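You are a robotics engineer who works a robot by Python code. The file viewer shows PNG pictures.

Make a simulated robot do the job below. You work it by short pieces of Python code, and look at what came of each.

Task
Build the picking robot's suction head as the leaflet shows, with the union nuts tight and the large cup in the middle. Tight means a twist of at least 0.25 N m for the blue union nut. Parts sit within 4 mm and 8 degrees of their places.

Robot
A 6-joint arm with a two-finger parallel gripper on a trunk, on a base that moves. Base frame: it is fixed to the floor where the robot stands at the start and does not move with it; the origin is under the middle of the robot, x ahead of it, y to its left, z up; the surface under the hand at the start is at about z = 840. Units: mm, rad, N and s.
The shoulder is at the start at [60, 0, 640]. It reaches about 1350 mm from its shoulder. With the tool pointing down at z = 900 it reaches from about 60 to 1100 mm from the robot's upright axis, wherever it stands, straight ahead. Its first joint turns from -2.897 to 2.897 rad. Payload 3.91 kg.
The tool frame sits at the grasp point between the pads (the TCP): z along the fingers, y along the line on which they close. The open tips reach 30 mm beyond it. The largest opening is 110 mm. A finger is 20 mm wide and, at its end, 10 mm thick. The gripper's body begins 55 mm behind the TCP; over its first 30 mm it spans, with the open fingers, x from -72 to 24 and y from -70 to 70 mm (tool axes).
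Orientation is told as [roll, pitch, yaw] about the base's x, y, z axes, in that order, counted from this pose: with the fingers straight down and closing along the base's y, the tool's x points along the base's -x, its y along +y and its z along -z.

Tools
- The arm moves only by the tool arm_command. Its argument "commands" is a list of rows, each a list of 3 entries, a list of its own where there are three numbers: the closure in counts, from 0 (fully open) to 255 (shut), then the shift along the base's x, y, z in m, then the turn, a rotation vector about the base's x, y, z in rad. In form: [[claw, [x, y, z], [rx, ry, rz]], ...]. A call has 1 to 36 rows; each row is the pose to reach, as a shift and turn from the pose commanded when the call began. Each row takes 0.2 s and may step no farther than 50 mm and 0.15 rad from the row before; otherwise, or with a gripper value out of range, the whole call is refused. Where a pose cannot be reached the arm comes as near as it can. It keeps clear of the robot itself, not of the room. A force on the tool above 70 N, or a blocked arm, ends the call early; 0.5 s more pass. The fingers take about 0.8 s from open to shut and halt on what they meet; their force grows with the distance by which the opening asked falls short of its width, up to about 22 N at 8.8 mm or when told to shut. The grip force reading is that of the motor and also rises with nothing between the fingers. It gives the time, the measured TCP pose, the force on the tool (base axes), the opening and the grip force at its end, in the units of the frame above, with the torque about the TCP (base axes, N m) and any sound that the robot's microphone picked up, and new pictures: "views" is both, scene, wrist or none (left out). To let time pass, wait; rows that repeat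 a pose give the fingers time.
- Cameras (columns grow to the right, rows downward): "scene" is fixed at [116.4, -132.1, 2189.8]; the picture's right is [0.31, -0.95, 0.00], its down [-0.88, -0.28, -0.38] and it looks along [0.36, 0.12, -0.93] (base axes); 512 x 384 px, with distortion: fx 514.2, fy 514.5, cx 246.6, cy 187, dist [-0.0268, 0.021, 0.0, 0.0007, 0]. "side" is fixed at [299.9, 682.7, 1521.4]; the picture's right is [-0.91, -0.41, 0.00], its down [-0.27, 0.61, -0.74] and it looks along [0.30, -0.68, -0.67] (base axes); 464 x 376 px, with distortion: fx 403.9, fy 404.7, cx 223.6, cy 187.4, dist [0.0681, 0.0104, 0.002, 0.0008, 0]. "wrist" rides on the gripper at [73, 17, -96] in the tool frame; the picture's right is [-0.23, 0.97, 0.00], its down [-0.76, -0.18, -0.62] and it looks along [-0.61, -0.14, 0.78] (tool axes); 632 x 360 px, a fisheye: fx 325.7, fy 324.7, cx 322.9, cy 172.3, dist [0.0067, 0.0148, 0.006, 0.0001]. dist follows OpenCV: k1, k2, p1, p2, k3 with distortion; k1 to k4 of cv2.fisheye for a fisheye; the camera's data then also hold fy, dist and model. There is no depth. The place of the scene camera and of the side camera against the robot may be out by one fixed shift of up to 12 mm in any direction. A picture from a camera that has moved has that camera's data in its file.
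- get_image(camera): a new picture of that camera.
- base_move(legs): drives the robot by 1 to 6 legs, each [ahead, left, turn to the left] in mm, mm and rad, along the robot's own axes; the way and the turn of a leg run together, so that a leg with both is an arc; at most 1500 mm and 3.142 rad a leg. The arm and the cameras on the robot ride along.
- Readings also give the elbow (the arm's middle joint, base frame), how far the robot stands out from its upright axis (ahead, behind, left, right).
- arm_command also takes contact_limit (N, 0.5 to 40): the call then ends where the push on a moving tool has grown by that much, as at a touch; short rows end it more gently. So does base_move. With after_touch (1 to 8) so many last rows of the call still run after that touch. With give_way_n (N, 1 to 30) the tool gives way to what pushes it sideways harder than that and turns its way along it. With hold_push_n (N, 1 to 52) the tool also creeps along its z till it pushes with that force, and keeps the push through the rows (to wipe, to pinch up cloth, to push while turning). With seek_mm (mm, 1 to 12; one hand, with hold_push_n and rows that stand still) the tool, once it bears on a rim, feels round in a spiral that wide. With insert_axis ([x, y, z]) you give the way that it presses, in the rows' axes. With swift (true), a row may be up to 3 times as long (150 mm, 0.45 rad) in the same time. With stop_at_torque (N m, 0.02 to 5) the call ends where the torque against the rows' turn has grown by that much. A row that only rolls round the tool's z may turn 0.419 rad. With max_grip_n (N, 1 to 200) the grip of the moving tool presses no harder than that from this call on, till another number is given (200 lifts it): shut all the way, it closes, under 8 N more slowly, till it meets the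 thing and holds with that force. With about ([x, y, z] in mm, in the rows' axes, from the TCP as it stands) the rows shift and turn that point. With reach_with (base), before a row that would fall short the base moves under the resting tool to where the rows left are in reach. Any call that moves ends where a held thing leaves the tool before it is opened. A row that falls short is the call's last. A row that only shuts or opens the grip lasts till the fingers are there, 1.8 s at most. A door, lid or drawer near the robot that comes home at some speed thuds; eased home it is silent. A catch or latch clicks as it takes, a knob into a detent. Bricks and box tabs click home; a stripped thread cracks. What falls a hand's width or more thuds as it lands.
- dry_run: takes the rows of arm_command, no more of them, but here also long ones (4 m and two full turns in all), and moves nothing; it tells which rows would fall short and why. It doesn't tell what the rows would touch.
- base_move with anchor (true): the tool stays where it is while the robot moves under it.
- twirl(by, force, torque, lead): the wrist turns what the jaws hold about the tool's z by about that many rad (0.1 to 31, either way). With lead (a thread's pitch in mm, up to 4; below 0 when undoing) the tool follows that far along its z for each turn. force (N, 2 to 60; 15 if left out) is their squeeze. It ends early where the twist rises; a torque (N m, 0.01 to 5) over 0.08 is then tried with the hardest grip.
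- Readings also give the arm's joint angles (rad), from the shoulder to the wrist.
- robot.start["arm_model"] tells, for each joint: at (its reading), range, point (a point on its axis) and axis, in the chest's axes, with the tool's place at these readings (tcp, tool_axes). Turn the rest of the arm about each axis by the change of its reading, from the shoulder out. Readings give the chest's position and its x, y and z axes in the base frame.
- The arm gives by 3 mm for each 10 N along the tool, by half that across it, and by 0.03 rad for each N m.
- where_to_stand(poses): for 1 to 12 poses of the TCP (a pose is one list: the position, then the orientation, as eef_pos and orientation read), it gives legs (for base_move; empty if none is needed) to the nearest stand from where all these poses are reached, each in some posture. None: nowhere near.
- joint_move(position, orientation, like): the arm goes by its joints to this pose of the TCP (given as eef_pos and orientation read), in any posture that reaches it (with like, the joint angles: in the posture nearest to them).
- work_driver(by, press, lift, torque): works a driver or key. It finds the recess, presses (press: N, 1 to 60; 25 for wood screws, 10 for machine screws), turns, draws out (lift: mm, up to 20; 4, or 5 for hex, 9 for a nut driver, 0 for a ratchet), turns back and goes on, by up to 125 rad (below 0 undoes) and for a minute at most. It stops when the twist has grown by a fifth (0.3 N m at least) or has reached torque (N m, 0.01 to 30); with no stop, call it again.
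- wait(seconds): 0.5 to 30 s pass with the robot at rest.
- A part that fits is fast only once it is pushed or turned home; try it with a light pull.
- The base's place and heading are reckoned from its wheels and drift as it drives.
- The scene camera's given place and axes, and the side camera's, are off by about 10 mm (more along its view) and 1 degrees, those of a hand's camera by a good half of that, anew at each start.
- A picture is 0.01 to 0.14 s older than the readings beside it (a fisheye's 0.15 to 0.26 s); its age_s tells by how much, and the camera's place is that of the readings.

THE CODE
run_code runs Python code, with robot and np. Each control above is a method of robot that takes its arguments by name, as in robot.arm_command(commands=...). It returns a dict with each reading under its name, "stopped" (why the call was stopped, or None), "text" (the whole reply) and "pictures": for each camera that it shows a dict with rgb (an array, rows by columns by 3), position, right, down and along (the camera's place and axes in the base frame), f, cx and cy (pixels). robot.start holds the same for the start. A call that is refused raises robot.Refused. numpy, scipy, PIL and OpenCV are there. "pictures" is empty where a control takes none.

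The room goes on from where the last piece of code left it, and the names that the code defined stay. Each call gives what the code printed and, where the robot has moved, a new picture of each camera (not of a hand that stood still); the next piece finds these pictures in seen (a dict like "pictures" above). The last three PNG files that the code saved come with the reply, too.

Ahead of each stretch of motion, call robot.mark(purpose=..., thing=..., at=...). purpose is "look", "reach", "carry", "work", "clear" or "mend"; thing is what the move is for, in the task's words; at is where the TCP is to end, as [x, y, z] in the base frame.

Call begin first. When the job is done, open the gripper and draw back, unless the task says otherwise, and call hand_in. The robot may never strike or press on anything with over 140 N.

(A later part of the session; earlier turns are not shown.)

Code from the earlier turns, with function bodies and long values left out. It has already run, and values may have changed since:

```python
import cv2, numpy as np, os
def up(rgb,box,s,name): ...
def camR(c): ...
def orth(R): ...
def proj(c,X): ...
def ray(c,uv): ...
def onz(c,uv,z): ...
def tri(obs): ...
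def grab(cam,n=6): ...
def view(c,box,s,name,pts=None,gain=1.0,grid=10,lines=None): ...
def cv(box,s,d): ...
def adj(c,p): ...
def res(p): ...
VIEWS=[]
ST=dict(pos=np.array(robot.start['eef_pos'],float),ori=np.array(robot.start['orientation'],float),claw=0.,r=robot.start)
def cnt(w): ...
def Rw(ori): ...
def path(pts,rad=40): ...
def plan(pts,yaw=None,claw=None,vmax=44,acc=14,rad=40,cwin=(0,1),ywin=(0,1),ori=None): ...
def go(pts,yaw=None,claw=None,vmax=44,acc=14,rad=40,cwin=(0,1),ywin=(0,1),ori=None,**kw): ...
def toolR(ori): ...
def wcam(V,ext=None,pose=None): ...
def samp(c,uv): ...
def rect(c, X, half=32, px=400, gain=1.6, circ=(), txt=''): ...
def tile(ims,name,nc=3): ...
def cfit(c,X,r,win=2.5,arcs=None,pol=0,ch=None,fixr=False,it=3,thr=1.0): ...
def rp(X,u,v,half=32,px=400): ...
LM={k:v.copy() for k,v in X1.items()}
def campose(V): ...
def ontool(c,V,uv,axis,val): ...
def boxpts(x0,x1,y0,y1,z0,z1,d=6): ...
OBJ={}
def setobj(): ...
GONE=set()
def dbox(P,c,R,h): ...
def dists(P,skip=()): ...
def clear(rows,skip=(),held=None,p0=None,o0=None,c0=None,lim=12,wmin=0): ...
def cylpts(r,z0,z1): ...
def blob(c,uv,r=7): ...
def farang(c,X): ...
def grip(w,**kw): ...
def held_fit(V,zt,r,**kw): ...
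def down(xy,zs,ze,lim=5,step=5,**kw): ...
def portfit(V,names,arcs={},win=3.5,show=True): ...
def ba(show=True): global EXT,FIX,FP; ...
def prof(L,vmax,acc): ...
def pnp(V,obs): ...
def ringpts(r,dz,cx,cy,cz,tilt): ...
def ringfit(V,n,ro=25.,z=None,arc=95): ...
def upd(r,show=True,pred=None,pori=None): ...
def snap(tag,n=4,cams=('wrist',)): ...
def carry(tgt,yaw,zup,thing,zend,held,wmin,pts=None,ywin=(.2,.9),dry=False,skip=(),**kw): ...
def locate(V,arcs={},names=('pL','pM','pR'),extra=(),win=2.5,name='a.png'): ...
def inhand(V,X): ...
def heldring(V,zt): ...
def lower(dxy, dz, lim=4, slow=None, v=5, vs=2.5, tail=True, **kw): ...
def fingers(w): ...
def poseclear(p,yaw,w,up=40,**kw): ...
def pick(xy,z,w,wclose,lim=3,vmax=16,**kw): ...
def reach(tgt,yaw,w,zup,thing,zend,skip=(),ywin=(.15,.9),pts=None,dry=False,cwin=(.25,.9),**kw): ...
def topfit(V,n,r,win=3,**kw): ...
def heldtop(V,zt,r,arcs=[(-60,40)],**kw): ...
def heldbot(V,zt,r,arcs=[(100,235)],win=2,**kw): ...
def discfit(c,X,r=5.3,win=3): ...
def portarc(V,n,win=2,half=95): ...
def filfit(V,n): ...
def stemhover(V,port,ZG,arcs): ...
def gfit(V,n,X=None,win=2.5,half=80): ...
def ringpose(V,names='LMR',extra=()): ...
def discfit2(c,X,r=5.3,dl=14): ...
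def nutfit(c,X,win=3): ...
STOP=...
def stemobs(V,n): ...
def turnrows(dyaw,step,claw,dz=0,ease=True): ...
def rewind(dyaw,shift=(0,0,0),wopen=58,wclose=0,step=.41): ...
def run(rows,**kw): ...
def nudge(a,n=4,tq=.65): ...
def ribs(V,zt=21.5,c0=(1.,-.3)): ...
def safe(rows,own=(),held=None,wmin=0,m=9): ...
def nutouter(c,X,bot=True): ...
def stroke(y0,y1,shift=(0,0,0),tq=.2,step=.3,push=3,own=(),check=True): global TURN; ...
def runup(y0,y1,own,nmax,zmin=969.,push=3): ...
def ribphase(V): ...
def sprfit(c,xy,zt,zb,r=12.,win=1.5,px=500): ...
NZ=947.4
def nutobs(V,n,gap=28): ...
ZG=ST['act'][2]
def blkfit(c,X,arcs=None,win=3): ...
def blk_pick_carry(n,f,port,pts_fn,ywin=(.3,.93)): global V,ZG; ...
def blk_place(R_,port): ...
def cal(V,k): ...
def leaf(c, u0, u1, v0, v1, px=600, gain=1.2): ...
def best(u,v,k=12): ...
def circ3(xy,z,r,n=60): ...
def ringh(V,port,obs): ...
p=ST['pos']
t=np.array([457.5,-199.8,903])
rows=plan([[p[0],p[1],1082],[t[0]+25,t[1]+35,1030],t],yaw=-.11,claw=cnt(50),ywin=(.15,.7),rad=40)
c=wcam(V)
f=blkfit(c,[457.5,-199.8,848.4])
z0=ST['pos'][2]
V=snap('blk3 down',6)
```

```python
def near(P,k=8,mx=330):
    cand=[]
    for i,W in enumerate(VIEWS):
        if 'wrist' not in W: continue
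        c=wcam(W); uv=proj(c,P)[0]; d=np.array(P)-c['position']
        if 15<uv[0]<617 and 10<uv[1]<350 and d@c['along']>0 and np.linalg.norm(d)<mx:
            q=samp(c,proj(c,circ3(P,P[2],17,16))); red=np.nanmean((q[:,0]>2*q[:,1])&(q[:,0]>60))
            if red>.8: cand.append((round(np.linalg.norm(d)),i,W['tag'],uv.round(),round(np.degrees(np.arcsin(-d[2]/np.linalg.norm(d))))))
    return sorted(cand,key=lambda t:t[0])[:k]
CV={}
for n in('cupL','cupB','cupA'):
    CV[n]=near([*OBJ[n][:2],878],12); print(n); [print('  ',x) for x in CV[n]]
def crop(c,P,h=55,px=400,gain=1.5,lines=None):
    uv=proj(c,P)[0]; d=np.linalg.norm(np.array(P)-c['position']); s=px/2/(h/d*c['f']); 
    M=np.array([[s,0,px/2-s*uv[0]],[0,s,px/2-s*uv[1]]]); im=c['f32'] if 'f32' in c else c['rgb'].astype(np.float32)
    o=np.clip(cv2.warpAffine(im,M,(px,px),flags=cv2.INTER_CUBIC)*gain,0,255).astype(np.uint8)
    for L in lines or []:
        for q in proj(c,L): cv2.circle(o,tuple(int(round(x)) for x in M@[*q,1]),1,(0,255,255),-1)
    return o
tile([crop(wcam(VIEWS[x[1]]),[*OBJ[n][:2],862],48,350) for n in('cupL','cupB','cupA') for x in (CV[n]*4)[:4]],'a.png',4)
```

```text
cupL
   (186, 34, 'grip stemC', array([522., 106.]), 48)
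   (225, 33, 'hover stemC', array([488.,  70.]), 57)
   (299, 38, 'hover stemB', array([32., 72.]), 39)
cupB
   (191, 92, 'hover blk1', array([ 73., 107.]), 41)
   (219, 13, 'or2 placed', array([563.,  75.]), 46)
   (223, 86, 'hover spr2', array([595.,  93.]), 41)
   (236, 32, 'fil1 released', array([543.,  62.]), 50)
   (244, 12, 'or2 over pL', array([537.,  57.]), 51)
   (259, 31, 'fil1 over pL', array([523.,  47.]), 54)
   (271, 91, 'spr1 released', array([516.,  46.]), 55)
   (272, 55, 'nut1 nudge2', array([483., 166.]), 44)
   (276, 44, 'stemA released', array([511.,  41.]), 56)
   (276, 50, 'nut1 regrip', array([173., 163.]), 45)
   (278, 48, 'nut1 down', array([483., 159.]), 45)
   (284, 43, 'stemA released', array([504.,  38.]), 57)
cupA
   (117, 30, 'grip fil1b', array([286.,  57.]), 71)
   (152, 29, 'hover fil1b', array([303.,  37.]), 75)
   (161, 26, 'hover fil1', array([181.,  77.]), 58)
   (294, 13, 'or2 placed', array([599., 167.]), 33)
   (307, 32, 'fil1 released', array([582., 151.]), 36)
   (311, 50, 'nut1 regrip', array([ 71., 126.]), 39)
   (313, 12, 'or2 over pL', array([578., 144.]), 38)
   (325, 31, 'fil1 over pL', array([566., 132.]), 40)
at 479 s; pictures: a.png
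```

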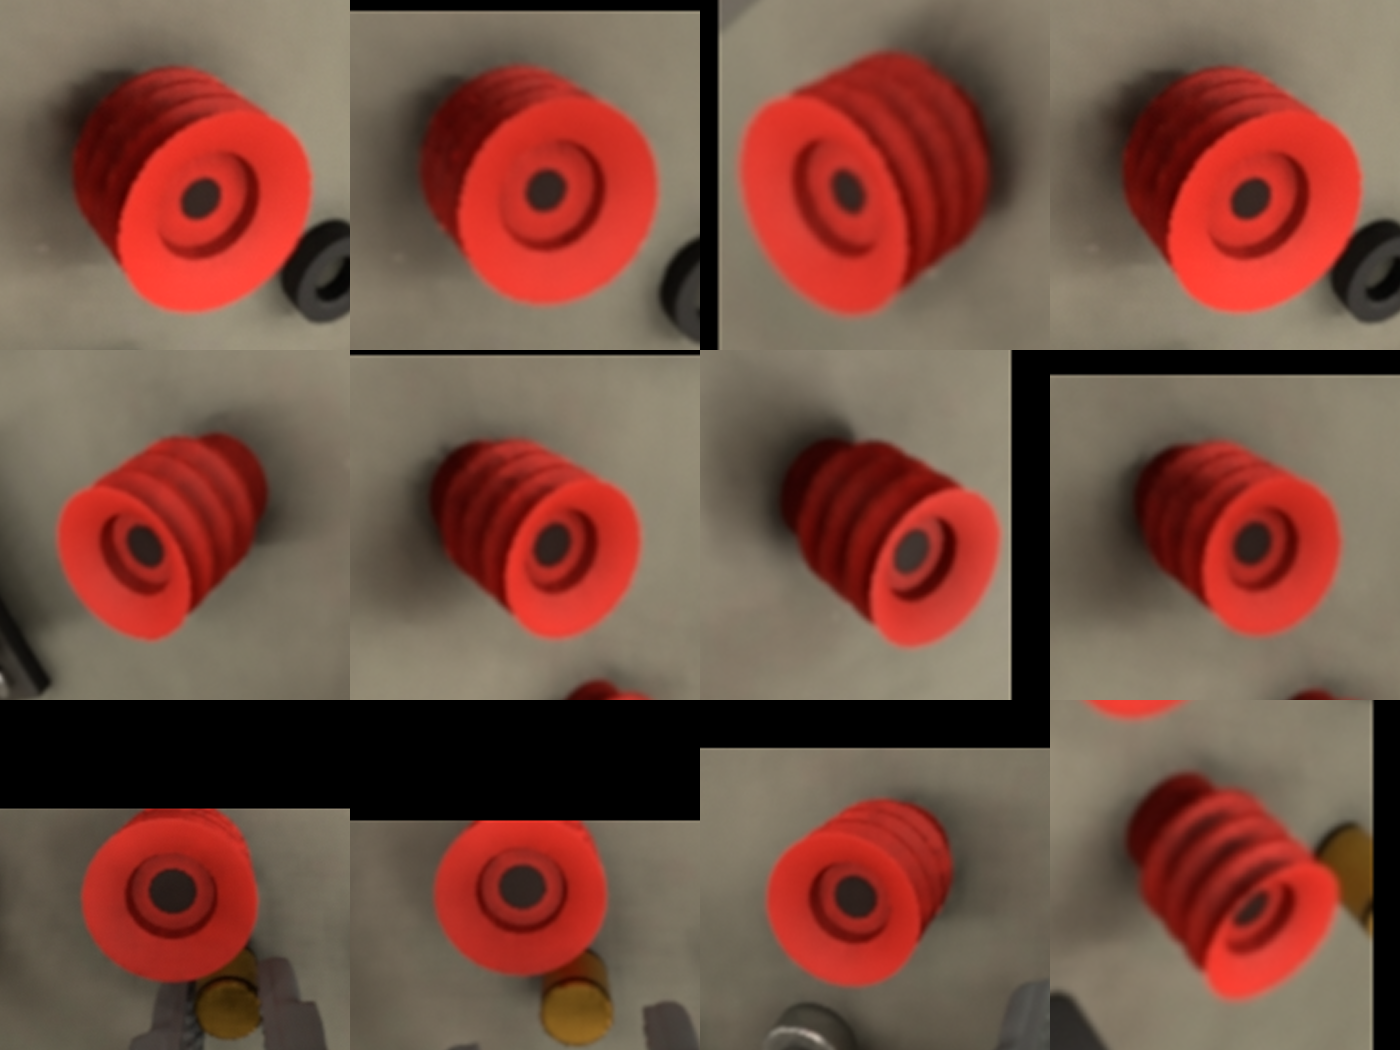

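```python
RED=[-.6,1.0,0.]  # rises going from red to the grey bench
def lipfit(c,X,r,win=3,span=85,fixr=False):
    a=farang(c,X); o=cfit(c,X,r,win=win,arcs=[(a-span,a+span)],pol=1,ch=RED,it=3,fixr=True)
    if o is None: return None
    return cfit(c,o['X'],r,win=1.2,arcs=[(a-span,a+span)],pol=1,ch=RED,it=3,fixr=fixr)
def cupdisc(c,X,win=3): return cfit(c,X,5.9,win=win,pol=1,ch=[1,0,0],it=4)
for n,r0,ids in(('cupL',28,[34,33,38]),('cupB',20,[92,13,86,32]),('cupA',20,[30,29,26,13])):
    print(n,LM.get(n))
    for i in ids:
        c=wcam(VIEWS[i]); s=''
        for z in(874,877):
            d=cupdisc(c,[*OBJ[n][:2],z]); s+=' d%d %s %.2f %d'%(z,d['X'][:2].round(1),d['r'],d['n']) if d else ' -'
        for z in(881,884,887):
            o=lipfit(c,[*OBJ[n][:2],z],r0); s+=' | %d %s %.1f %d'%(z,o['X'][:2].round(1),o['r'],o['n']) if o else ' | -'
        print(i,s)
```

```text
cupL [481.54841341 124.92528331 875.16748448]
34  d874 [482.5 126.1] 5.74 90 d877 [480.4 124.4] 5.62 90 | 881 [484.8 127.9] 27.6 39 | 884 [482.6 126.1] 27.0 39 | 887 [480.4 124.4] 26.3 39
33  d874 [481.3 125.5] 5.62 90 d877 [479.8 124.3] 5.53 90 | 881 [482.9 126.7] 27.3 43 | 884 [481.3 125.4] 26.9 43 | 887 [479.7 124.1] 26.4 43
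38  d874 [481.7 127.4] 5.39 88 d877 [482.1 131. ] 5.31 89 | 881 [481.3 123.7] 27.0 37 | 884 [481.7 127.5] 26.5 39 | -
cupB [642.82657454 238.32217473 876.15194733]
92  d874 [642.1 237.7] 5.71 90 d877 [641.6 241. ] 5.58 90 | 881 [642.8 234. ] 20.3 43 | 884 [642.2 237.6] 19.8 43 | 887 [641.6 241.1] 19.3 43
13  d874 [643.1 238.4] 5.65 90 d877 [641.3 236.3] 5.54 90 | 881 [645.  240.7] 20.2 43 | 884 [643.1 238.4] 19.8 43 | 887 [641.2 236.1] 19.4 43
86  d874 [641.3 240.9] 5.79 90 d877 [643.1 237.9] 5.67 90 | 881 [639.4 244. ] 20.5 41 | 884 [641.3 240.8] 20.1 41 | 887 [643.2 237.6] 19.7 41
32  d874 [643.3 239. ] 5.61 90 d877 [641.7 237.1] 5.52 90 | 881 [645.  240.9] 20.2 43 | 884 [643.3 238.9] 19.9 43 | 887 [641.6 236.9] 19.5 43
cupA [733.12481298 284.62994481 876.26216751]
30  d874 [733.2 285.5] 5.87 90 d877 [732.3 285. ] 5.71 90 | 881 [734.1 286.1] 20.8 43 | 884 [733.1 285.5] 20.3 43 | 887 [732.1 284.9] 19.7 43
29  d874 [733.3 284.7] 5.80 90 d877 [732.6 284.2] 5.69 90 | 881 [733.9 285.2] 20.6 43 | 884 [733.2 284.7] 20.2 43 | 887 [732.5 284.2] 19.7 43
26  d874 [734.2 283.4] 5.74 90 d877 [733.2 285. ] 5.62 90 | 881 [735.3 281.6] 20.3 43 | 884 [734.2 283.3] 19.8 43 | 887 [733.2 285. ] 19.4 43
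13  d874 [734.1 284.3] 5.26 51 d877 [730.6 281.3] 5.16 51 | 881 [737.2 287.2] 20.4 34 | 884 [733.5 284. ] 20.0 33 | 887 [729.9 280.9] 19.6 34
at 479 s; pictures: none, as the robot has not moved
```

```python
CP={'cupL':np.array([481.6,125.3,885.]),'cupB':np.array([642.3,238.4,885.]),'cupA':np.array([733.2,284.6,885.])}
for n,w in(('cupL',70),('cupB',56),('cupA',56)):
    for yaw in(-.11,.1,.3,.5,.7):
        print(n,yaw,end=' '); poseclear([*CP[n][:2],880],yaw,w,up=60,skip=(n,),lim=30)
```

```text
cupL -0.11 clear(2 rows): [(-2.2, ('box', 'nL'), 1), (3.3, ('box', 'bL'), 0), (5.3, ('box', 'pL'), 1), (5.3, ('box', 'sLf'), 1), (8.8, ('box', 'cL'), 0), (10.3, ('fing', 'table'), 1), (11.6, ('box', 'fL'), 1), (12.0, ('box', 'manifold'), 1), (12.8, ('box', 'sL'), 0)]
cupL 0.1 clear(2 rows): [(-6.9, ('box', 'nL'), 1), (-1.4, ('box', 'bL'), 0), (0.6, ('box', 'pL'), 1), (0.6, ('box', 'sLf'), 1), (4.1, ('box', 'cL'), 0), (6.9, ('box', 'fL'), 1), (8.1, ('box', 'sL'), 0), (10.3, ('fing', 'table'), 1), (12.0, ('box', 'manifold'), 1)]
cupL 0.3 clear(2 rows): [(8.6, ('box', 'nL'), 0), (10.3, ('fing', 'table'), 1), (12.0, ('box', 'manifold'), 1), (14.1, ('box', 'bL'), 0), (16.1, ('box', 'pL'), 1), (16.1, ('box', 'sLf'), 1), (19.6, ('box', 'cL'), 0), (22.4, ('box', 'fL'), 1), (23.6, ('box', 'sL'), 0)]
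cupL 0.5 clear(2 rows): [(10.3, ('fing', 'table'), 1), (12.2, ('box', 'manifold'), 1)]
cupL 0.7 clear(2 rows): [(10.3, ('fing', 'table'), 1), (23.7, ('box', 'manifold'), 1)]
cupB -0.11 clear(2 rows): [(10.3, ('fing', 'table'), 1), (29.0, ('box', 'cupA'), 1)]
cupB 0.1 clear(2 rows): [(10.3, ('fing', 'table'), 1), (29.0, ('box', 'cupA'), 1)]
cupB 0.3 clear(2 rows): [(10.3, ('fing', 'table'), 1), (29.0, ('box', 'cupA'), 1)]
cupB 0.5 clear(2 rows): [(10.3, ('fing', 'table'), 1), (29.0, ('box', 'cupA'), 1)]
cupB 0.7 clear(2 rows): [(10.3, ('fing', 'table'), 1), (29.0, ('box', 'cupA'), 1)]
cupA -0.11 clear(2 rows): [(10.3, ('fing', 'table'), 1)]
cupA 0.1 clear(2 rows): [(10.3, ('fing', 'table'), 1)]
cupA 0.3 clear(2 rows): [(10.3, ('fing', 'table'), 1)]
cupA 0.5 clear(2 rows): [(10.3, ('fing', 'table'), 1)]
cupA 0.7 clear(2 rows): [(10.3, ('fing', 'table'), 1)]
at 479 s; pictures: none, as the robot has not moved
```

```python
ST['pos']=V['pose'][:3].copy(); p=ST['pos']; t=np.array([*CP['cupL'][:2],930])
rows=plan([[p[0],p[1],1085],[t[0]+4,t[1]-8,1050],t],yaw=.6,claw=cnt(72),ywin=(.12,.85),cwin=(.15,.8),rad=45); safe(rows,own=('bR',))
robot.mark(purpose='reach',thing='large cup',at=[481.6,125.3,880]); run(rows)
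V=snap('cupL hover',8); c=wcam(V)
def cupfit(c,X,r,show=True):
    d=cupdisc(c,[X[0],X[1],X[2]-10]); o=lipfit(c,X,r)
    print('disc',d['X'].round(2),round(d['r'],2),d['n'],'| lip',None if o is None else (o['X'].round(2),round(o['r'],2),o['n'],o['N'])); return d,o
d,o=cupfit(c,CP['cupL'],26.8)
tile([rect(c,o['X'],half=40,circ=[(*o['X'][:2],o['r'])],gain=1.3)],'a.png',1)
```

```text
clear(15 rows): [(4.9, ('fing', 'bR'), 0), (12.1, ('fing', 'cR'), 0), (12.3, ('fing', 'cupL'), 14), (13.8, ('fing', 'sR'), 1)]
t 481.8 pos [481.0, 123.4, 931.2] ori [0.006, -0.001, 0.597] F [-0.3, 0.6, -0.2] T [-0.04, -0.01, 0.03] w 71.9 gf 0.1 stop None
view 104 cupL hover [481.579 124.373 930.665   0.006  -0.002   0.598]
disc [480.77 125.1  875.  ] 5.61 90 | lip (array([480.6, 125.1, 885. ]), np.float64(26.43), 43, 43)
at 482 s; pictures: scene, wrist, side, a.png
```

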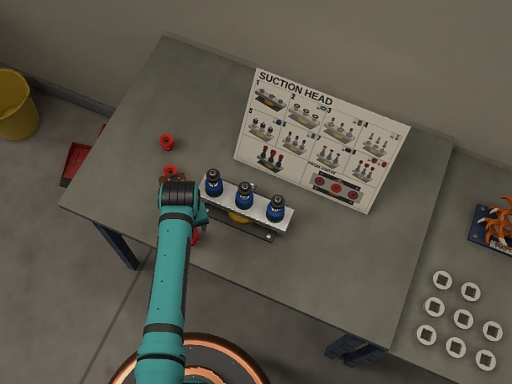

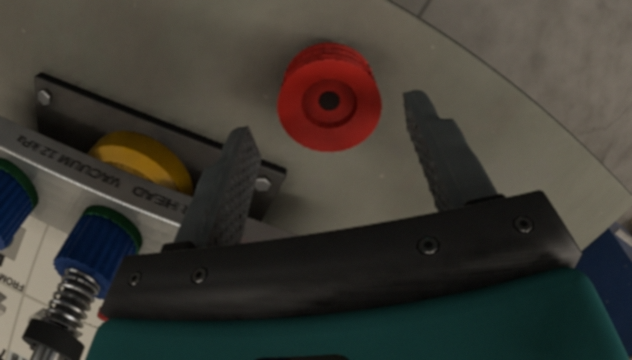

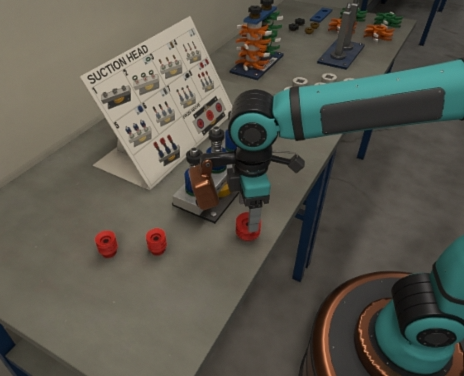

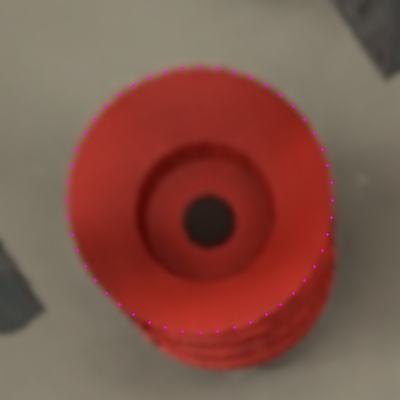

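```python
def cup_pick_carry(n,xy,r0,port,pts_fn,ywin=(.3,.93),obs='LR'):
    global ZG,V,VG
    ST['pos']=V['pose'][:3].copy()
    ok=pick(xy,879,2*r0+13,0,lim=None,vmax=20); ZG=ST['act'][2]
    VG=snap(n+' gripped',6); ct=wcam(VG,pose=np.zeros(6)); cupfit(ct,[0,0,885-ZG],r0)
    GONE.add(n); setobj()
    H=np.vstack([cylpts(r0,849-ZG,885-ZG),cylpts(15,837-ZG,849-ZG)])
    p=ST['pos']; tg=[LM['p'+port][0],LM['p'+port][1],1023+ZG-837]
    rows=carry(tg,-.11,0,'',0,H,2*r0,pts=pts_fn(p,tg),dry=True,vmax=40,acc=11,rad=40,ywin=ywin); safe(rows,held=H,wmin=2*r0,m=8)
    if not(ok and 2*r0-6<ST['r']['grip_width']<2*r0+3): return None
    robot.mark(purpose='carry',thing=('large' if r0>24 else 'small')+' cup to stem',at=[float(tg[0]),float(tg[1]),float(1001+ZG-837)]); r=run(rows)
    V=snap(n+' over '+port,8)
    if r['stopped']: return None
    ct=wcam(V,pose=np.zeros(6)); return cupfit(ct,[0,0,885-ZG],r0)
R_=cup_pick_carry('cupL',[481.0,125.3],26.6,'M',lambda p,tg:[[p[0],p[1],1020],[tg[0]-45,tg[1]+40,tg[2]+10],tg])
```

```text
t 483.9 pos [480.0, 125.6, 878.2] ori [0.006, 0.001, 0.597] F [0.0, 0.6, -0.7] T [-0.01, 0.0, 0.02] w 66.3 gf 0.1 stop None
t 484.9 pos [480.7, 124.8, 881.1] ori [0.003, -0.007, 0.597] F [-0.5, 0.4, -0.4] T [-0.02, -0.01, 0.01] w 53.1 gf 22.3 stop None
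    {'mean force': [0.11, 0.09, 0.14]}
view 105 cupL gripped [481.004 125.536 879.866   0.004  -0.005   0.597]
disc [ 1.44 -0.45 -4.55] 5.86 90 | lip (array([ 1.58, -0.55,  5.45]), np.float64(26.96), 43, 43)
clear(17 rows): [(11.3, ('fing', 'table'), 0)]
clear(17 rows): [(11.3, ('fing', 'table'), 0), (17.2, ('box', 'manifold'), 0)]
t 488.4 pos [609.9, 7.7, 1067.3] ori [0.001, 0.003, -0.107] F [0.1, 0.0, -0.6] T [0.01, 0.0, 0.01] w 53.1 gf 22.2 stop None
view 106 cupL over M [ 609.538    7.551 1066.267    0.001    0.003   -0.106]
disc [ 1.42 -0.44 -4.55] 5.84 90 | lip (array([ 1.24, -0.53,  5.45]), np.float64(26.94), 42, 43)
at 488 s; pictures: scene, wrist, side
```

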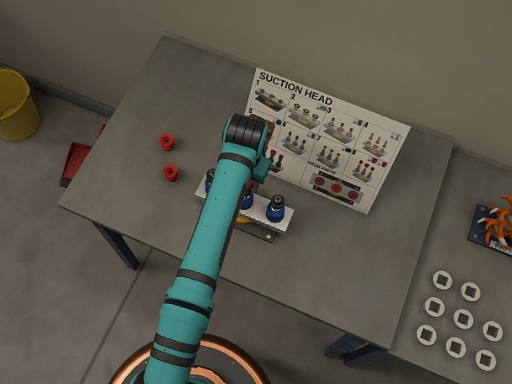

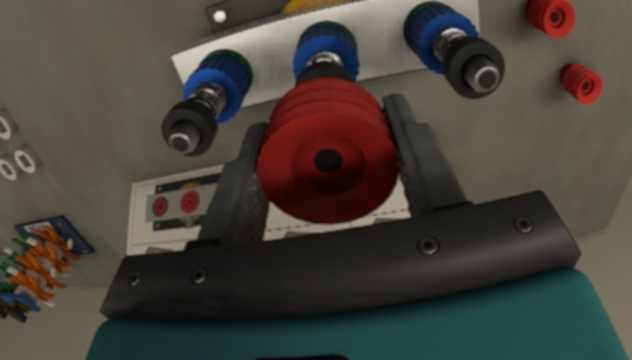

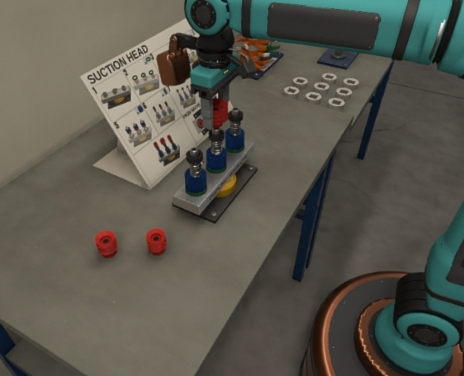

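```python
pnp(V,[stemobs(V,o) for o in 'LR']); c=wcam(V); print('stem in hand',inhand(V,STOP['M']))
def nutchk(V,port):
    c=wcam(V); a=farang(c,STOP[port])+180
    o=cfit(c,[*STOP[port][:2],903.5],24.3,win=2,arcs=[(a-55,a+55)],pol=1,fixr=True); print('O-ring foot',port,(o['X'][:2]-STOP[port][:2]).round(2),o['n'],o['N'])
for q in 'LMR': nutchk(V,q)
ims=[]
for W in (VG,V):
    ct=wcam(W,pose=np.zeros(6)); ims.append(view(ct,(250,65,410,235),4,None,gain=2.2,grid=20))
tile(ims,'a.png',2)
```

```text
stem L [ 1.9  -1.68  0.  ] 5.47 89 [ 2.33 -1.66  0.  ] 5.07 60
stem R [ 2.62 -1.81  0.  ] 5.27 90 [ 2.94 -2.09  0.  ] 4.96 60
pose [ 607.096    9.236 1066.       0.001    0.003   -0.107] d [-2.442  1.685 -0.267  0.001  0.    -0.001] res [ 0.2  0.4 -0.1 -0.7]
stem in hand [  2.35617944  -2.23316063 -52.29039327]
O-ring foot L [0.04 0.6 ] 23 28
O-ring foot M [0.18 1.44] 28 28
O-ring foot R [-0.25  0.11] 27 28
at 488 s; pictures: a.png
```

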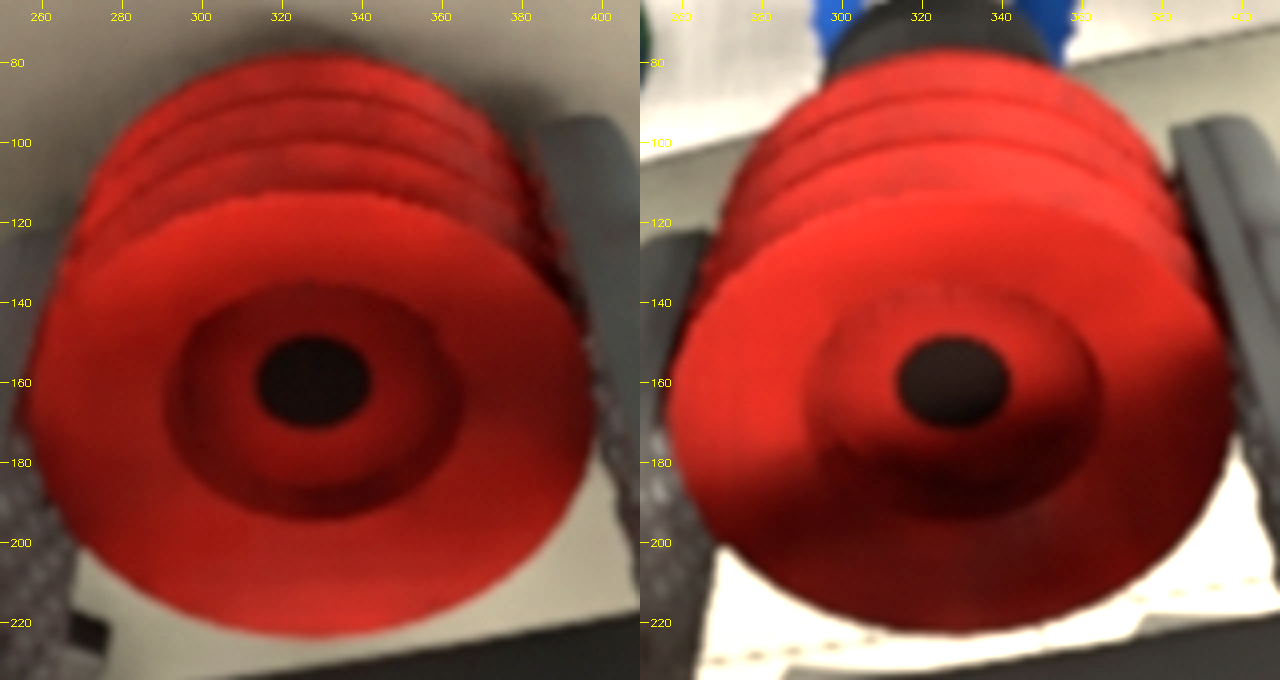

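```python
upd(robot.wait(seconds=.5)); V=snap('cupL over M b',8)
pnp(V,[stemobs(V,o) for o in 'LR']); print('stem in hand',inhand(V,STOP['M']))
for q in 'LMR': nutchk(V,q)
c=wcam(V); a=farang(c,STOP['M'])+180
o=cfit(c,[*STOP['M'][:2],989.5],17.7,win=2,arcs=[(a-60,a+60)],pol=1,fixr=True); print('ring M foot',(o['X'][:2]-STOP['M'][:2]).round(2),o['n'],o['N'])
tile([rect(c,[*STOP['M'][:2],NZ],circ=[(*STOP['M'][:2],23.3)]),rect(c,[*STOP['M'][:2],989.5],circ=[(*STOP['M'][:2],17.7)],gain=2.2),rect(c,[*STOP['M'][:2],903.5],circ=[(*STOP['M'][:2],24.3)])],'a.png',3)
```

```text
t 488.9 pos [609.8, 7.3, 1066.8] ori [0.001, 0.003, -0.107] F [-0.1, 0.3, -0.8] T [-0.04, 0.0, 0.03] w 53.1 gf 21.9 stop None
    {'mean force': [0.01, -0.28, -0.26]}
view 107 cupL over M b [ 609.689    7.395 1066.282    0.001    0.003   -0.106]
stem L [ 1.22 -0.25  0.  ] 5.54 90 [ 1.7  -0.19  0.  ] 5.08 60
stem R [ 1.68 -1.78  0.  ] 5.31 88 [ 2.05 -2.06  0.  ] 5.0 60
pose [ 608.469    8.162 1065.039    0.001    0.003   -0.107] d [-1.219  0.767 -1.243  0.001  0.    -0.001] res [-0.3  0.3  0.2 -0.7]
stem in hand [  0.86535419  -1.30735356 -51.33506863]
O-ring foot L [-0.08  0.74] 20 28
O-ring foot M [0.07 1.48] 28 28
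O-ring foot R [-0.45  0.1 ] 28 28
ring M foot [-0.88  0.02] 20 30
at 489 s; pictures: scene, wrist, side, a.png
```

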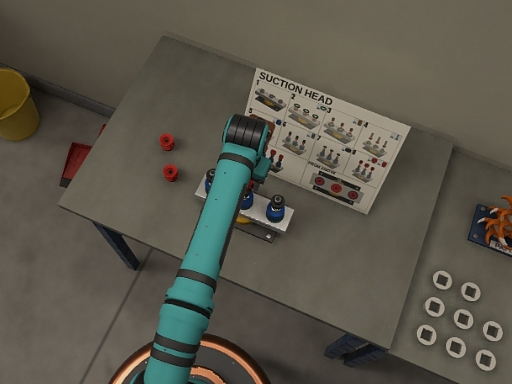

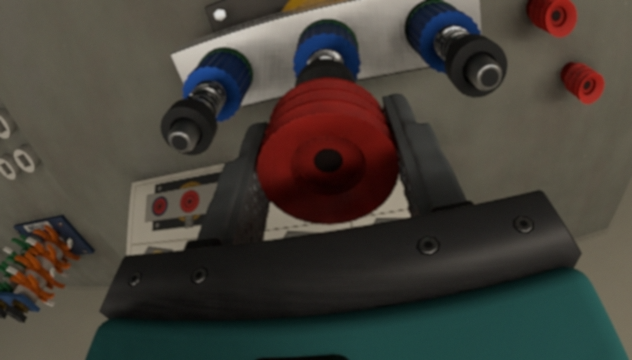

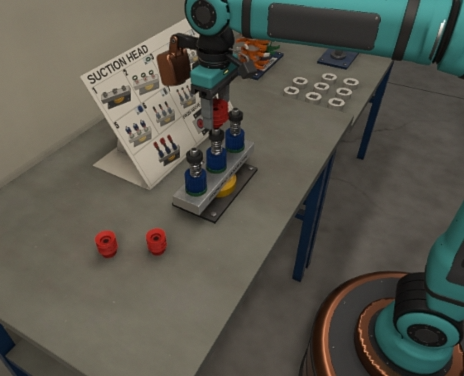

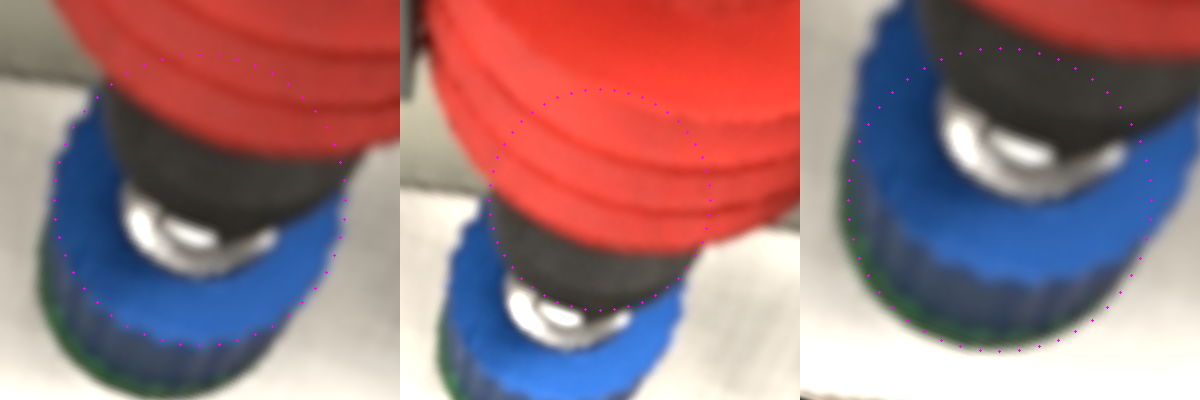

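```python
ST['pos']=V['pose'][:3].copy(); z0=ST['act'][2]; print(z0)
r=lower([0.2,-1.0],25,lim=12,slow=(7,25),vs=2.5)
print('went',z0-ST['act'][2]); print(r['text'][-500:])
upd(robot.wait(seconds=.5))
V=snap('cupL down',6,cams=('wrist','side')); pnp(V,[stemobs(V,o) for o in 'LR']); print('stem in hand',inhand(V,STOP['M']))
ct=wcam(V,pose=np.zeros(6)); cupfit(ct,[0,0,885-ZG],26.6)
cs=cal(V,'side'); view(cs,(176,90,256,170),12,'b.png',gain=1.7,lines=[proj(cs,circ3(LM['pM'],z,r_,30)) for z,r_ in((1001,17.7),(1049,26.6))])
```

```text
1066.8
t 491.2 pos [610.2, 6.5, 1043.1] ori [0.003, 0.005, -0.107] F [-2.4, 0.1, 8.9] T [0.04, 0.17, -0.01] w 53.1 gf 22.4 stop None
    {'heard': 'snap'}
went 23.700000000000045
_pos: [610.2, 6.5, 1043.1]
orientation: [0.003, 0.005, -0.107]
ft_force: [-2.4, 0.1, 8.9]
torque: [0.04, 0.17, -0.01]
grip_width: 53.1
grasp_force: 22.4
joint angles: [-0.01, -0.08, 0.0, 1.709, 0.002, 1.517, 0.117]
elbow: [59.1, 1.6, 1234.9]
joints allow a turn about the tool's z of: [2.793, -3.142]
robot x, y, heading: [-2.2, -3.1, 0.004]
stands out: [731.0, 305.0, 305.0, 305.0]
chest position: [61.6, 0.2, 639.7]
chest axes: [[1.0, 0.0, -0.0021], [0.0, 1.0, 0.0], [0.0021, 0.0, 1.0]]
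heard: snap
t 491.7 pos [610.3, 6.5, 1043.1] ori [0.0, 0.007, -0.106] F [-2.8, -0.1, 7.8] T [0.04, 0.12, -0.03] w 53.1 gf 21.9 stop None
    {'mean force': [-2.89, 0.15, 7.17]}
view 108 cupL down [ 609.909    6.679 1042.983    0.001    0.006   -0.106]
stem L [ 0.24 -0.38  0.  ] 5.6 85 [ 0.71 -0.39  0.  ] 5.14 60
stem R [ 0.93 -0.76  0.  ] 5.42 88 [ 1.24 -1.02  0.  ] 5.11 60
pose [ 609.15     7.192 1042.648    0.002    0.006   -0.107] d [-0.759  0.513 -0.336  0.001  0.    -0.001] res [ 0.   0.4 -0.1 -0.6]
stem in hand [  0.1257876   -0.39216104 -28.94691361]
disc [ 1.43 -0.45 -4.55] 5.84 90 | lip (array([ 1.26, -0.52,  5.45]), np.float64(26.93), 37, 43)
at 492 s; pictures: scene, wrist, side, b.png
```

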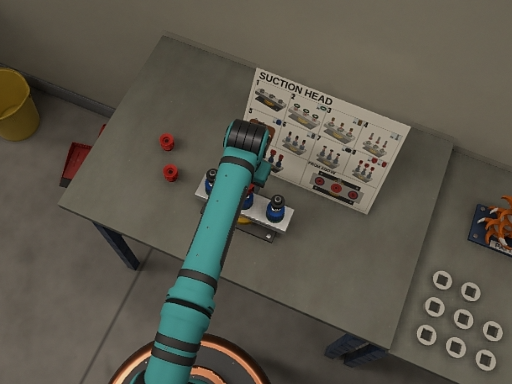

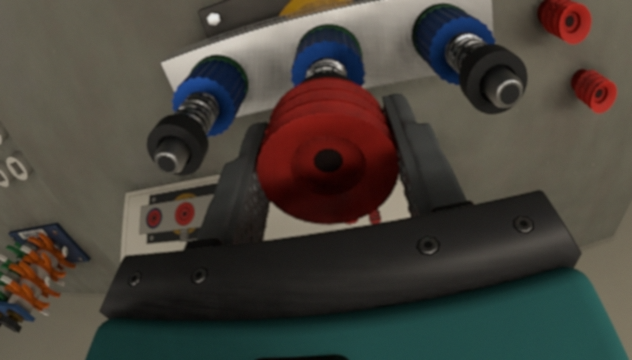

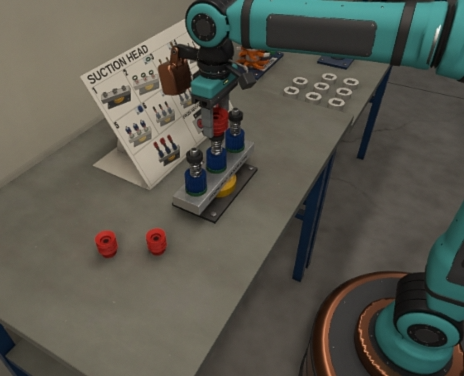

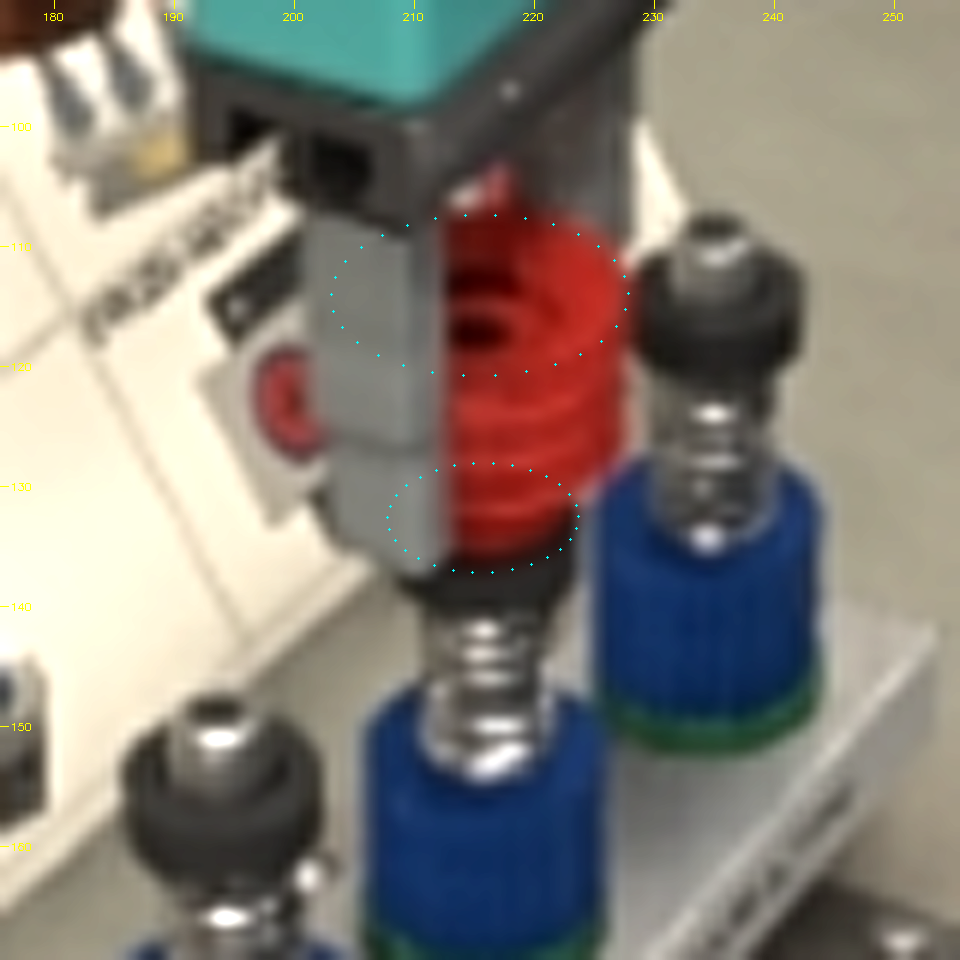

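```python
def pull(dz,thing):
    robot.mark(purpose='work',thing=thing+': light pull',at=[float(ST['act'][0]),float(ST['act'][1]),float(ST['act'][2]+1)])
    return run([[255,[0,0,z/1e3],[0,0,0]] for z in (dz/2,dz,dz,dz)])
r=pull(3.6,'large cup')
```

```text
t 492.6 pos [610.5, 6.5, 1043.1] ori [0.001, 0.007, -0.106] F [-2.8, -0.4, 0.8] T [0.05, 0.11, -0.01] w 53.1 gf 21.7 stop None
    {'mean force': [-4.23, -0.72, 0.73]}
at 493 s; pictures: scene, wrist, side
```

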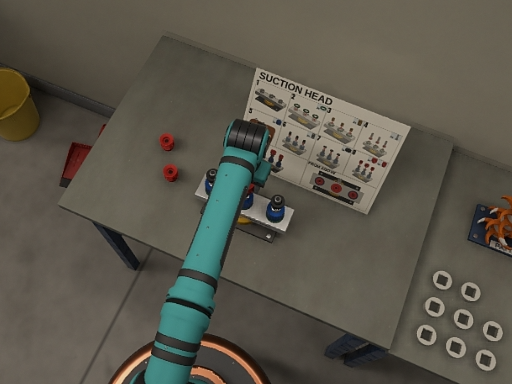

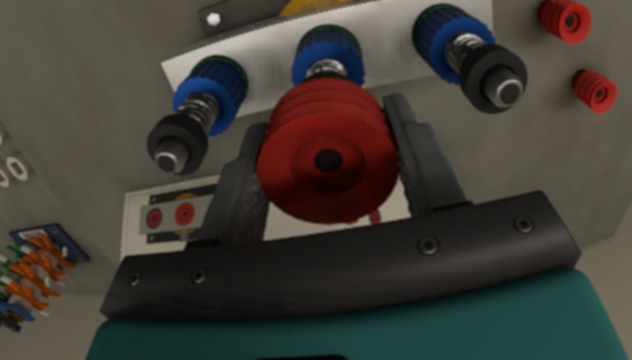

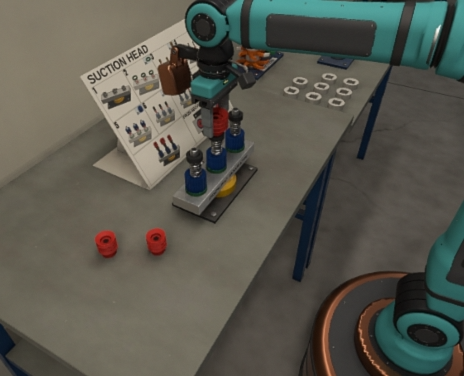

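```python
r=run([[255,[-.0006,0,z/1e3],[0,0,0]] for z in (1.4,2.4,2.4,2.4)])
```

```text
t 493.5 pos [610.3, 6.4, 1043.2] ori [0.002, 0.002, -0.107] F [-0.7, 0.9, -7.9] T [0.09, 0.02, 0.02] w 53.1 gf 22.0 stop None
    {'mean force': [-0.57, 0.48, -7.51]}
at 494 s; pictures: scene, wrist, side
```

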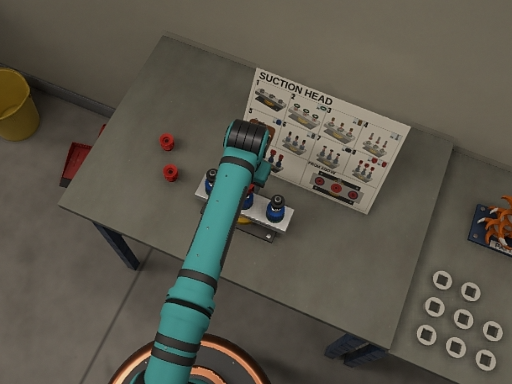

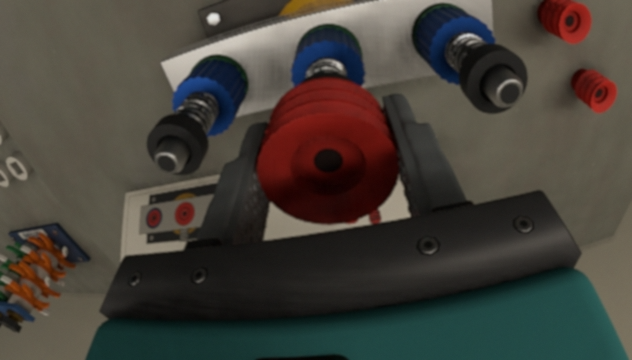

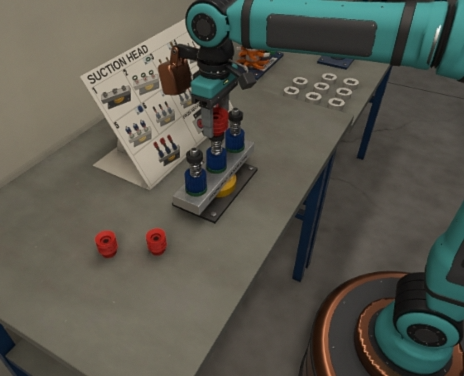

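```python
robot.mark(purpose='clear',thing='large cup',at=[610.,6.5,1045.]); grip(68)
V=snap('cupL released',8); pnp(V,[stemobs(V,o) for o in 'LR']); c=wcam(V)
CD={}
for z in (1047,1049,1051): cupfit(c,[*STOP['M'][:2],z],26.6)
OBJ['uM']=(*LM['pM'][:2],27,1001,1050)
ST['pos']=V['pose'][:3].copy(); p=ST['pos']; t=np.array([*CP['cupB'][:2],930])
rows=plan([[p[0],p[1],1115],[t[0]-8,t[1]-45,1075],[t[0],t[1],985],t],yaw=-.11,claw=cnt(58),cwin=(.3,.8),rad=45); safe(rows,own=('uM',))
```

```text
t 494.5 pos [610.2, 6.0, 1043.1] ori [0.002, 0.001, -0.107] F [-0.4, 0.7, 0.7] T [-0.01, -0.04, 0.03] w 68.1 gf 0.1 stop None
    {'mean force': [-0.13, 0.14, -0.38]}
view 109 cupL released [ 609.564    6.101 1042.878    0.002    0.002   -0.106]
stem L [-0.17 -0.68  0.  ] 5.6 85 [ 0.31 -0.66  0.  ] 5.14 60
stem R [ 0.73 -0.67  0.  ] 5.44 84 [ 1.02 -0.89  0.  ] 5.12 60
pose [ 608.96     6.72  1042.811    0.003    0.002   -0.107] d [-0.604  0.62  -0.067  0.001  0.    -0.001] res [ 0.1  0.5 -0.2 -0.7]
disc [ 610.82    6.08 1037.  ] 5.9 90 | lip (array([ 610.8 ,    6.06, 1047.  ]), np.float64(27.18), 36, 43)
disc [ 609.44    6.56 1039.  ] 5.79 90 | lip (array([ 609.27,    6.59, 1049.  ]), np.float64(26.62), 36, 43)
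disc [ 608.05    7.04 1041.  ] 5.68 90 | lip (array([ 607.75,    7.12, 1051.  ]), np.float64(26.06), 36, 43)
clear(14 rows): [(1.3, ('fing', 'uM'), 2), (12.4, ('fing', 'cupB'), 13), (18.9, ('fing', 'bM'), 0)]
at 495 s; pictures: scene, wrist, side
```

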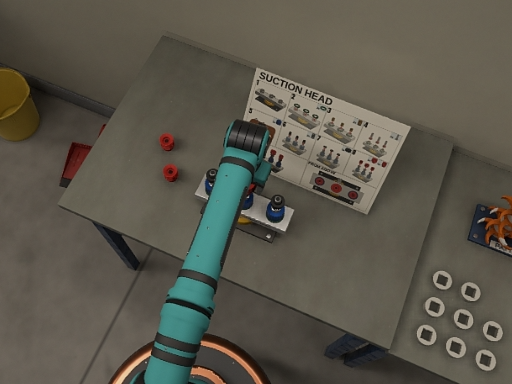

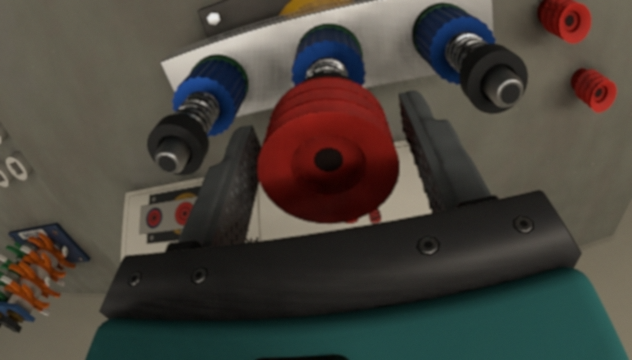

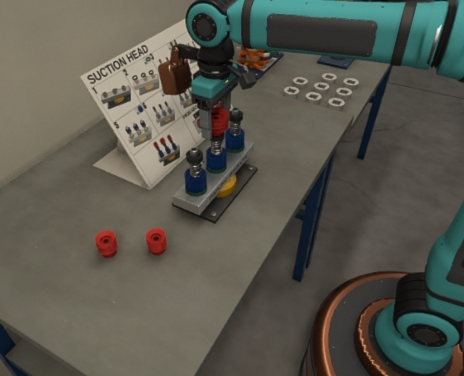

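```python
CD['M']=np.array([609.1,6.7,1039.5])
rows=plan([[p[0],p[1],1128],[t[0]-10,t[1]-60,1090],[t[0],t[1],990],t],yaw=-.11,claw=cnt(58),cwin=(.35,.8),rad=36); L=clear(rows,lim=20)
assert min(l[0] for l in L)>5.5
robot.mark(purpose='reach',thing='small cup',at=[642.3,238.4,879]); run(rows)
V=snap('cupB hover',8); c=wcam(V); d,o=cupfit(c,CP['cupB'],19.8)
tile([rect(c,o['X'],half=40,circ=[(*o['X'][:2],o['r'])],gain=1.3)],'a.png',1)
```

```text
clear(15 rows): [(6.5, ('fing', 'uM'), 2), (12.4, ('fing', 'cupB'), 14), (18.8, ('fing', 'bM'), 0)]
   (off prediction by [0.9 0.7 3.7] )
t 498.4 pos [643.2, 239.1, 933.7] ori [-0.004, -0.002, -0.115] F [0.5, -0.1, -0.1] T [0.0, 0.01, 0.04] w 58.1 gf 0.0 stop None
view 110 cupB hover [643.059 239.308 933.782  -0.003  -0.002  -0.114]
disc [644.   238.08 875.  ] 5.72 90 | lip (array([643.95, 238.01, 885.  ]), np.float64(19.87), 43, 43)
at 498 s; pictures: scene, wrist, side, a.png
```

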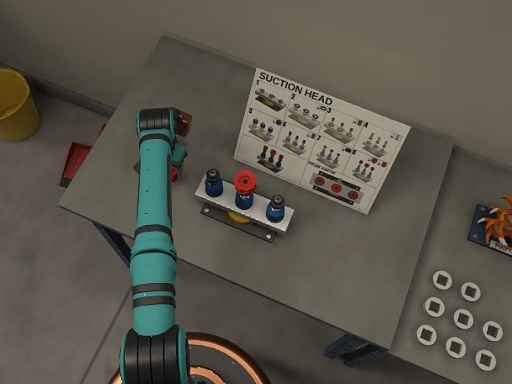

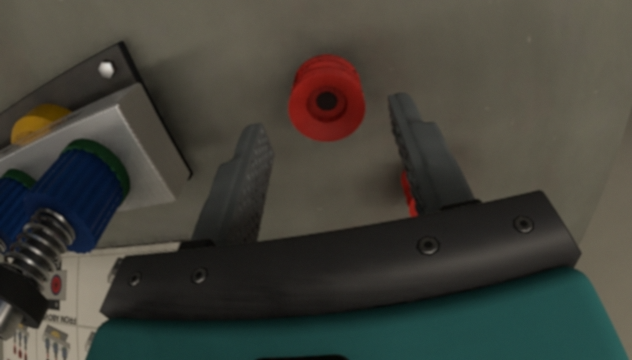

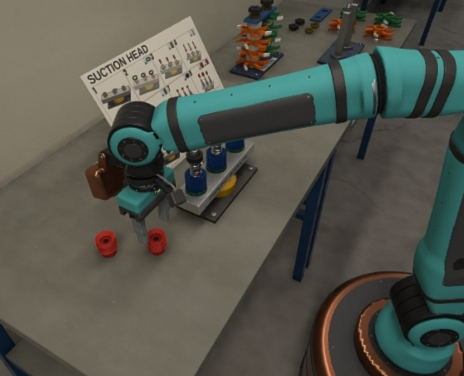

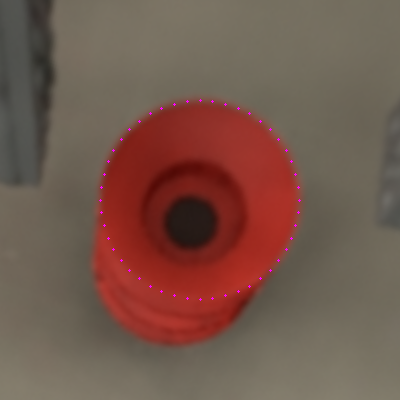

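```python
R_=cup_pick_carry('cupB',[643.6,238.2],19.8,'L',lambda p,tg:[[p[0],p[1],1030],[tg[0]+7,tg[1]+42,tg[2]+12],tg])
upd(robot.wait(seconds=.5)); V=snap('cupB over L b',8)
def cupobs(V,n):
    c=wcam(V); d=cupdisc(c,CD[n]); print('cup',n,(d['X']-CD[n]).round(2),round(d['r'],2),d['n']); return (CD[n],d['uv'],.6)
pnp(V,[cupobs(V,'M'),stemobs(V,'R')]); print('stem in hand',inhand(V,STOP['L']))
ct=wcam(V,pose=np.zeros(6)); cupfit(ct,[0,0,885-ZG],19.8)
nutchk(V,'L'); nutchk(V,'M'); c=wcam(V); a=farang(c,STOP['L'])+180
o=cfit(c,[*STOP['L'][:2],989.5],17.7,win=2,arcs=[(a-60,a+60)],pol=1,fixr=True); print('ring foot',(o['X'][:2]-STOP['L'][:2]).round(2),o['n'],o['N'])
tile([rect(c,[*STOP['L'][:2],NZ],circ=[(*STOP['L'][:2],23.3)]),rect(c,[*STOP['L'][:2],989.5],circ=[(*STOP['L'][:2],17.7)],gain=2.2),rect(c,[*STOP['L'][:2],903.5],circ=[(*STOP['L'][:2],24.3)])],'a.png',3)
tile([view(wcam(W,pose=np.zeros(6)),(250,65,410,235),4,None,gain=2.2,grid=20) for W in (VG,V)],'b.png',2)
```

```text
t 500.2 pos [641.8, 236.0, 879.8] ori [-0.002, -0.007, -0.114] F [-0.4, 0.2, -0.3] T [0.02, 0.01, 0.02] w 52.4 gf 0.1 stop None
t 501.0 pos [642.0, 236.2, 880.0] ori [-0.001, -0.004, -0.113] F [-0.5, 0.9, 1.5] T [0.04, 0.01, 0.01] w 38.7 gf 22.1 stop None
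    {'mean force': [-0.31, 0.27, 0.51]}
view 111 cupB gripped [642.581 236.959 879.86    0.     -0.004  -0.113]
disc [ 0.82 -0.3  -4.53] 5.82 90 | lip (array([ 0.6 , -0.28,  5.47]), np.float64(19.77), 42, 43)
clear(13 rows): [(11.9, ('fing', 'table'), 0)]
clear(13 rows): [(11.9, ('fing', 'table'), 0)]
t 503.8 pos [618.5, 95.3, 1065.8] ori [-0.001, -0.004, -0.113] F [-0.3, -0.3, 0.2] T [0.04, 0.0, -0.03] w 38.7 gf 22.7 stop None
view 112 cupB over L [ 618.664   95.892 1065.605   -0.001   -0.005   -0.113]
disc [ 0.71 -0.34 -4.53] 5.79 90 | lip (array([ 0.4 , -0.32,  5.47]), np.float64(19.72), 42, 43)
t 504.3 pos [618.5, 95.3, 1065.7] ori [-0.001, -0.004, -0.113] F [-0.4, 0.3, -0.4] T [0.0, -0.03, -0.01] w 38.7 gf 21.9 stop None
    {'mean force': [-0.01, 0.5, -0.1]}
view 113 cupB over L b [ 618.567   95.625 1065.582   -0.001   -0.005   -0.113]
cup M [-0.11 -1.24  0.  ] 5.69 90
stem R [ 0.06 -1.97  0.  ] 5.5 77 [ 0.18 -1.88  0.  ] 5.05 51
pose [ 618.83    96.549 1065.204   -0.      -0.005   -0.113] d [ 0.264  0.924 -0.378  0.001  0.    -0.   ] res [-0.1  0.3  0.3 -0.5]
stem in hand [ -0.1342731   -0.25183421 -51.50449418]
disc [ 0.73 -0.35 -4.53] 5.8 90 | lip (array([ 0.45, -0.3 ,  5.47]), np.float64(19.68), 41, 43)
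O-ring foot L [-0.46  1.42] 28 28
O-ring foot M [0.3  2.03] 27 28
ring foot [-0.34  0.07] 13 30
at 504 s; pictures: scene, wrist, side, a.png, b.png
```

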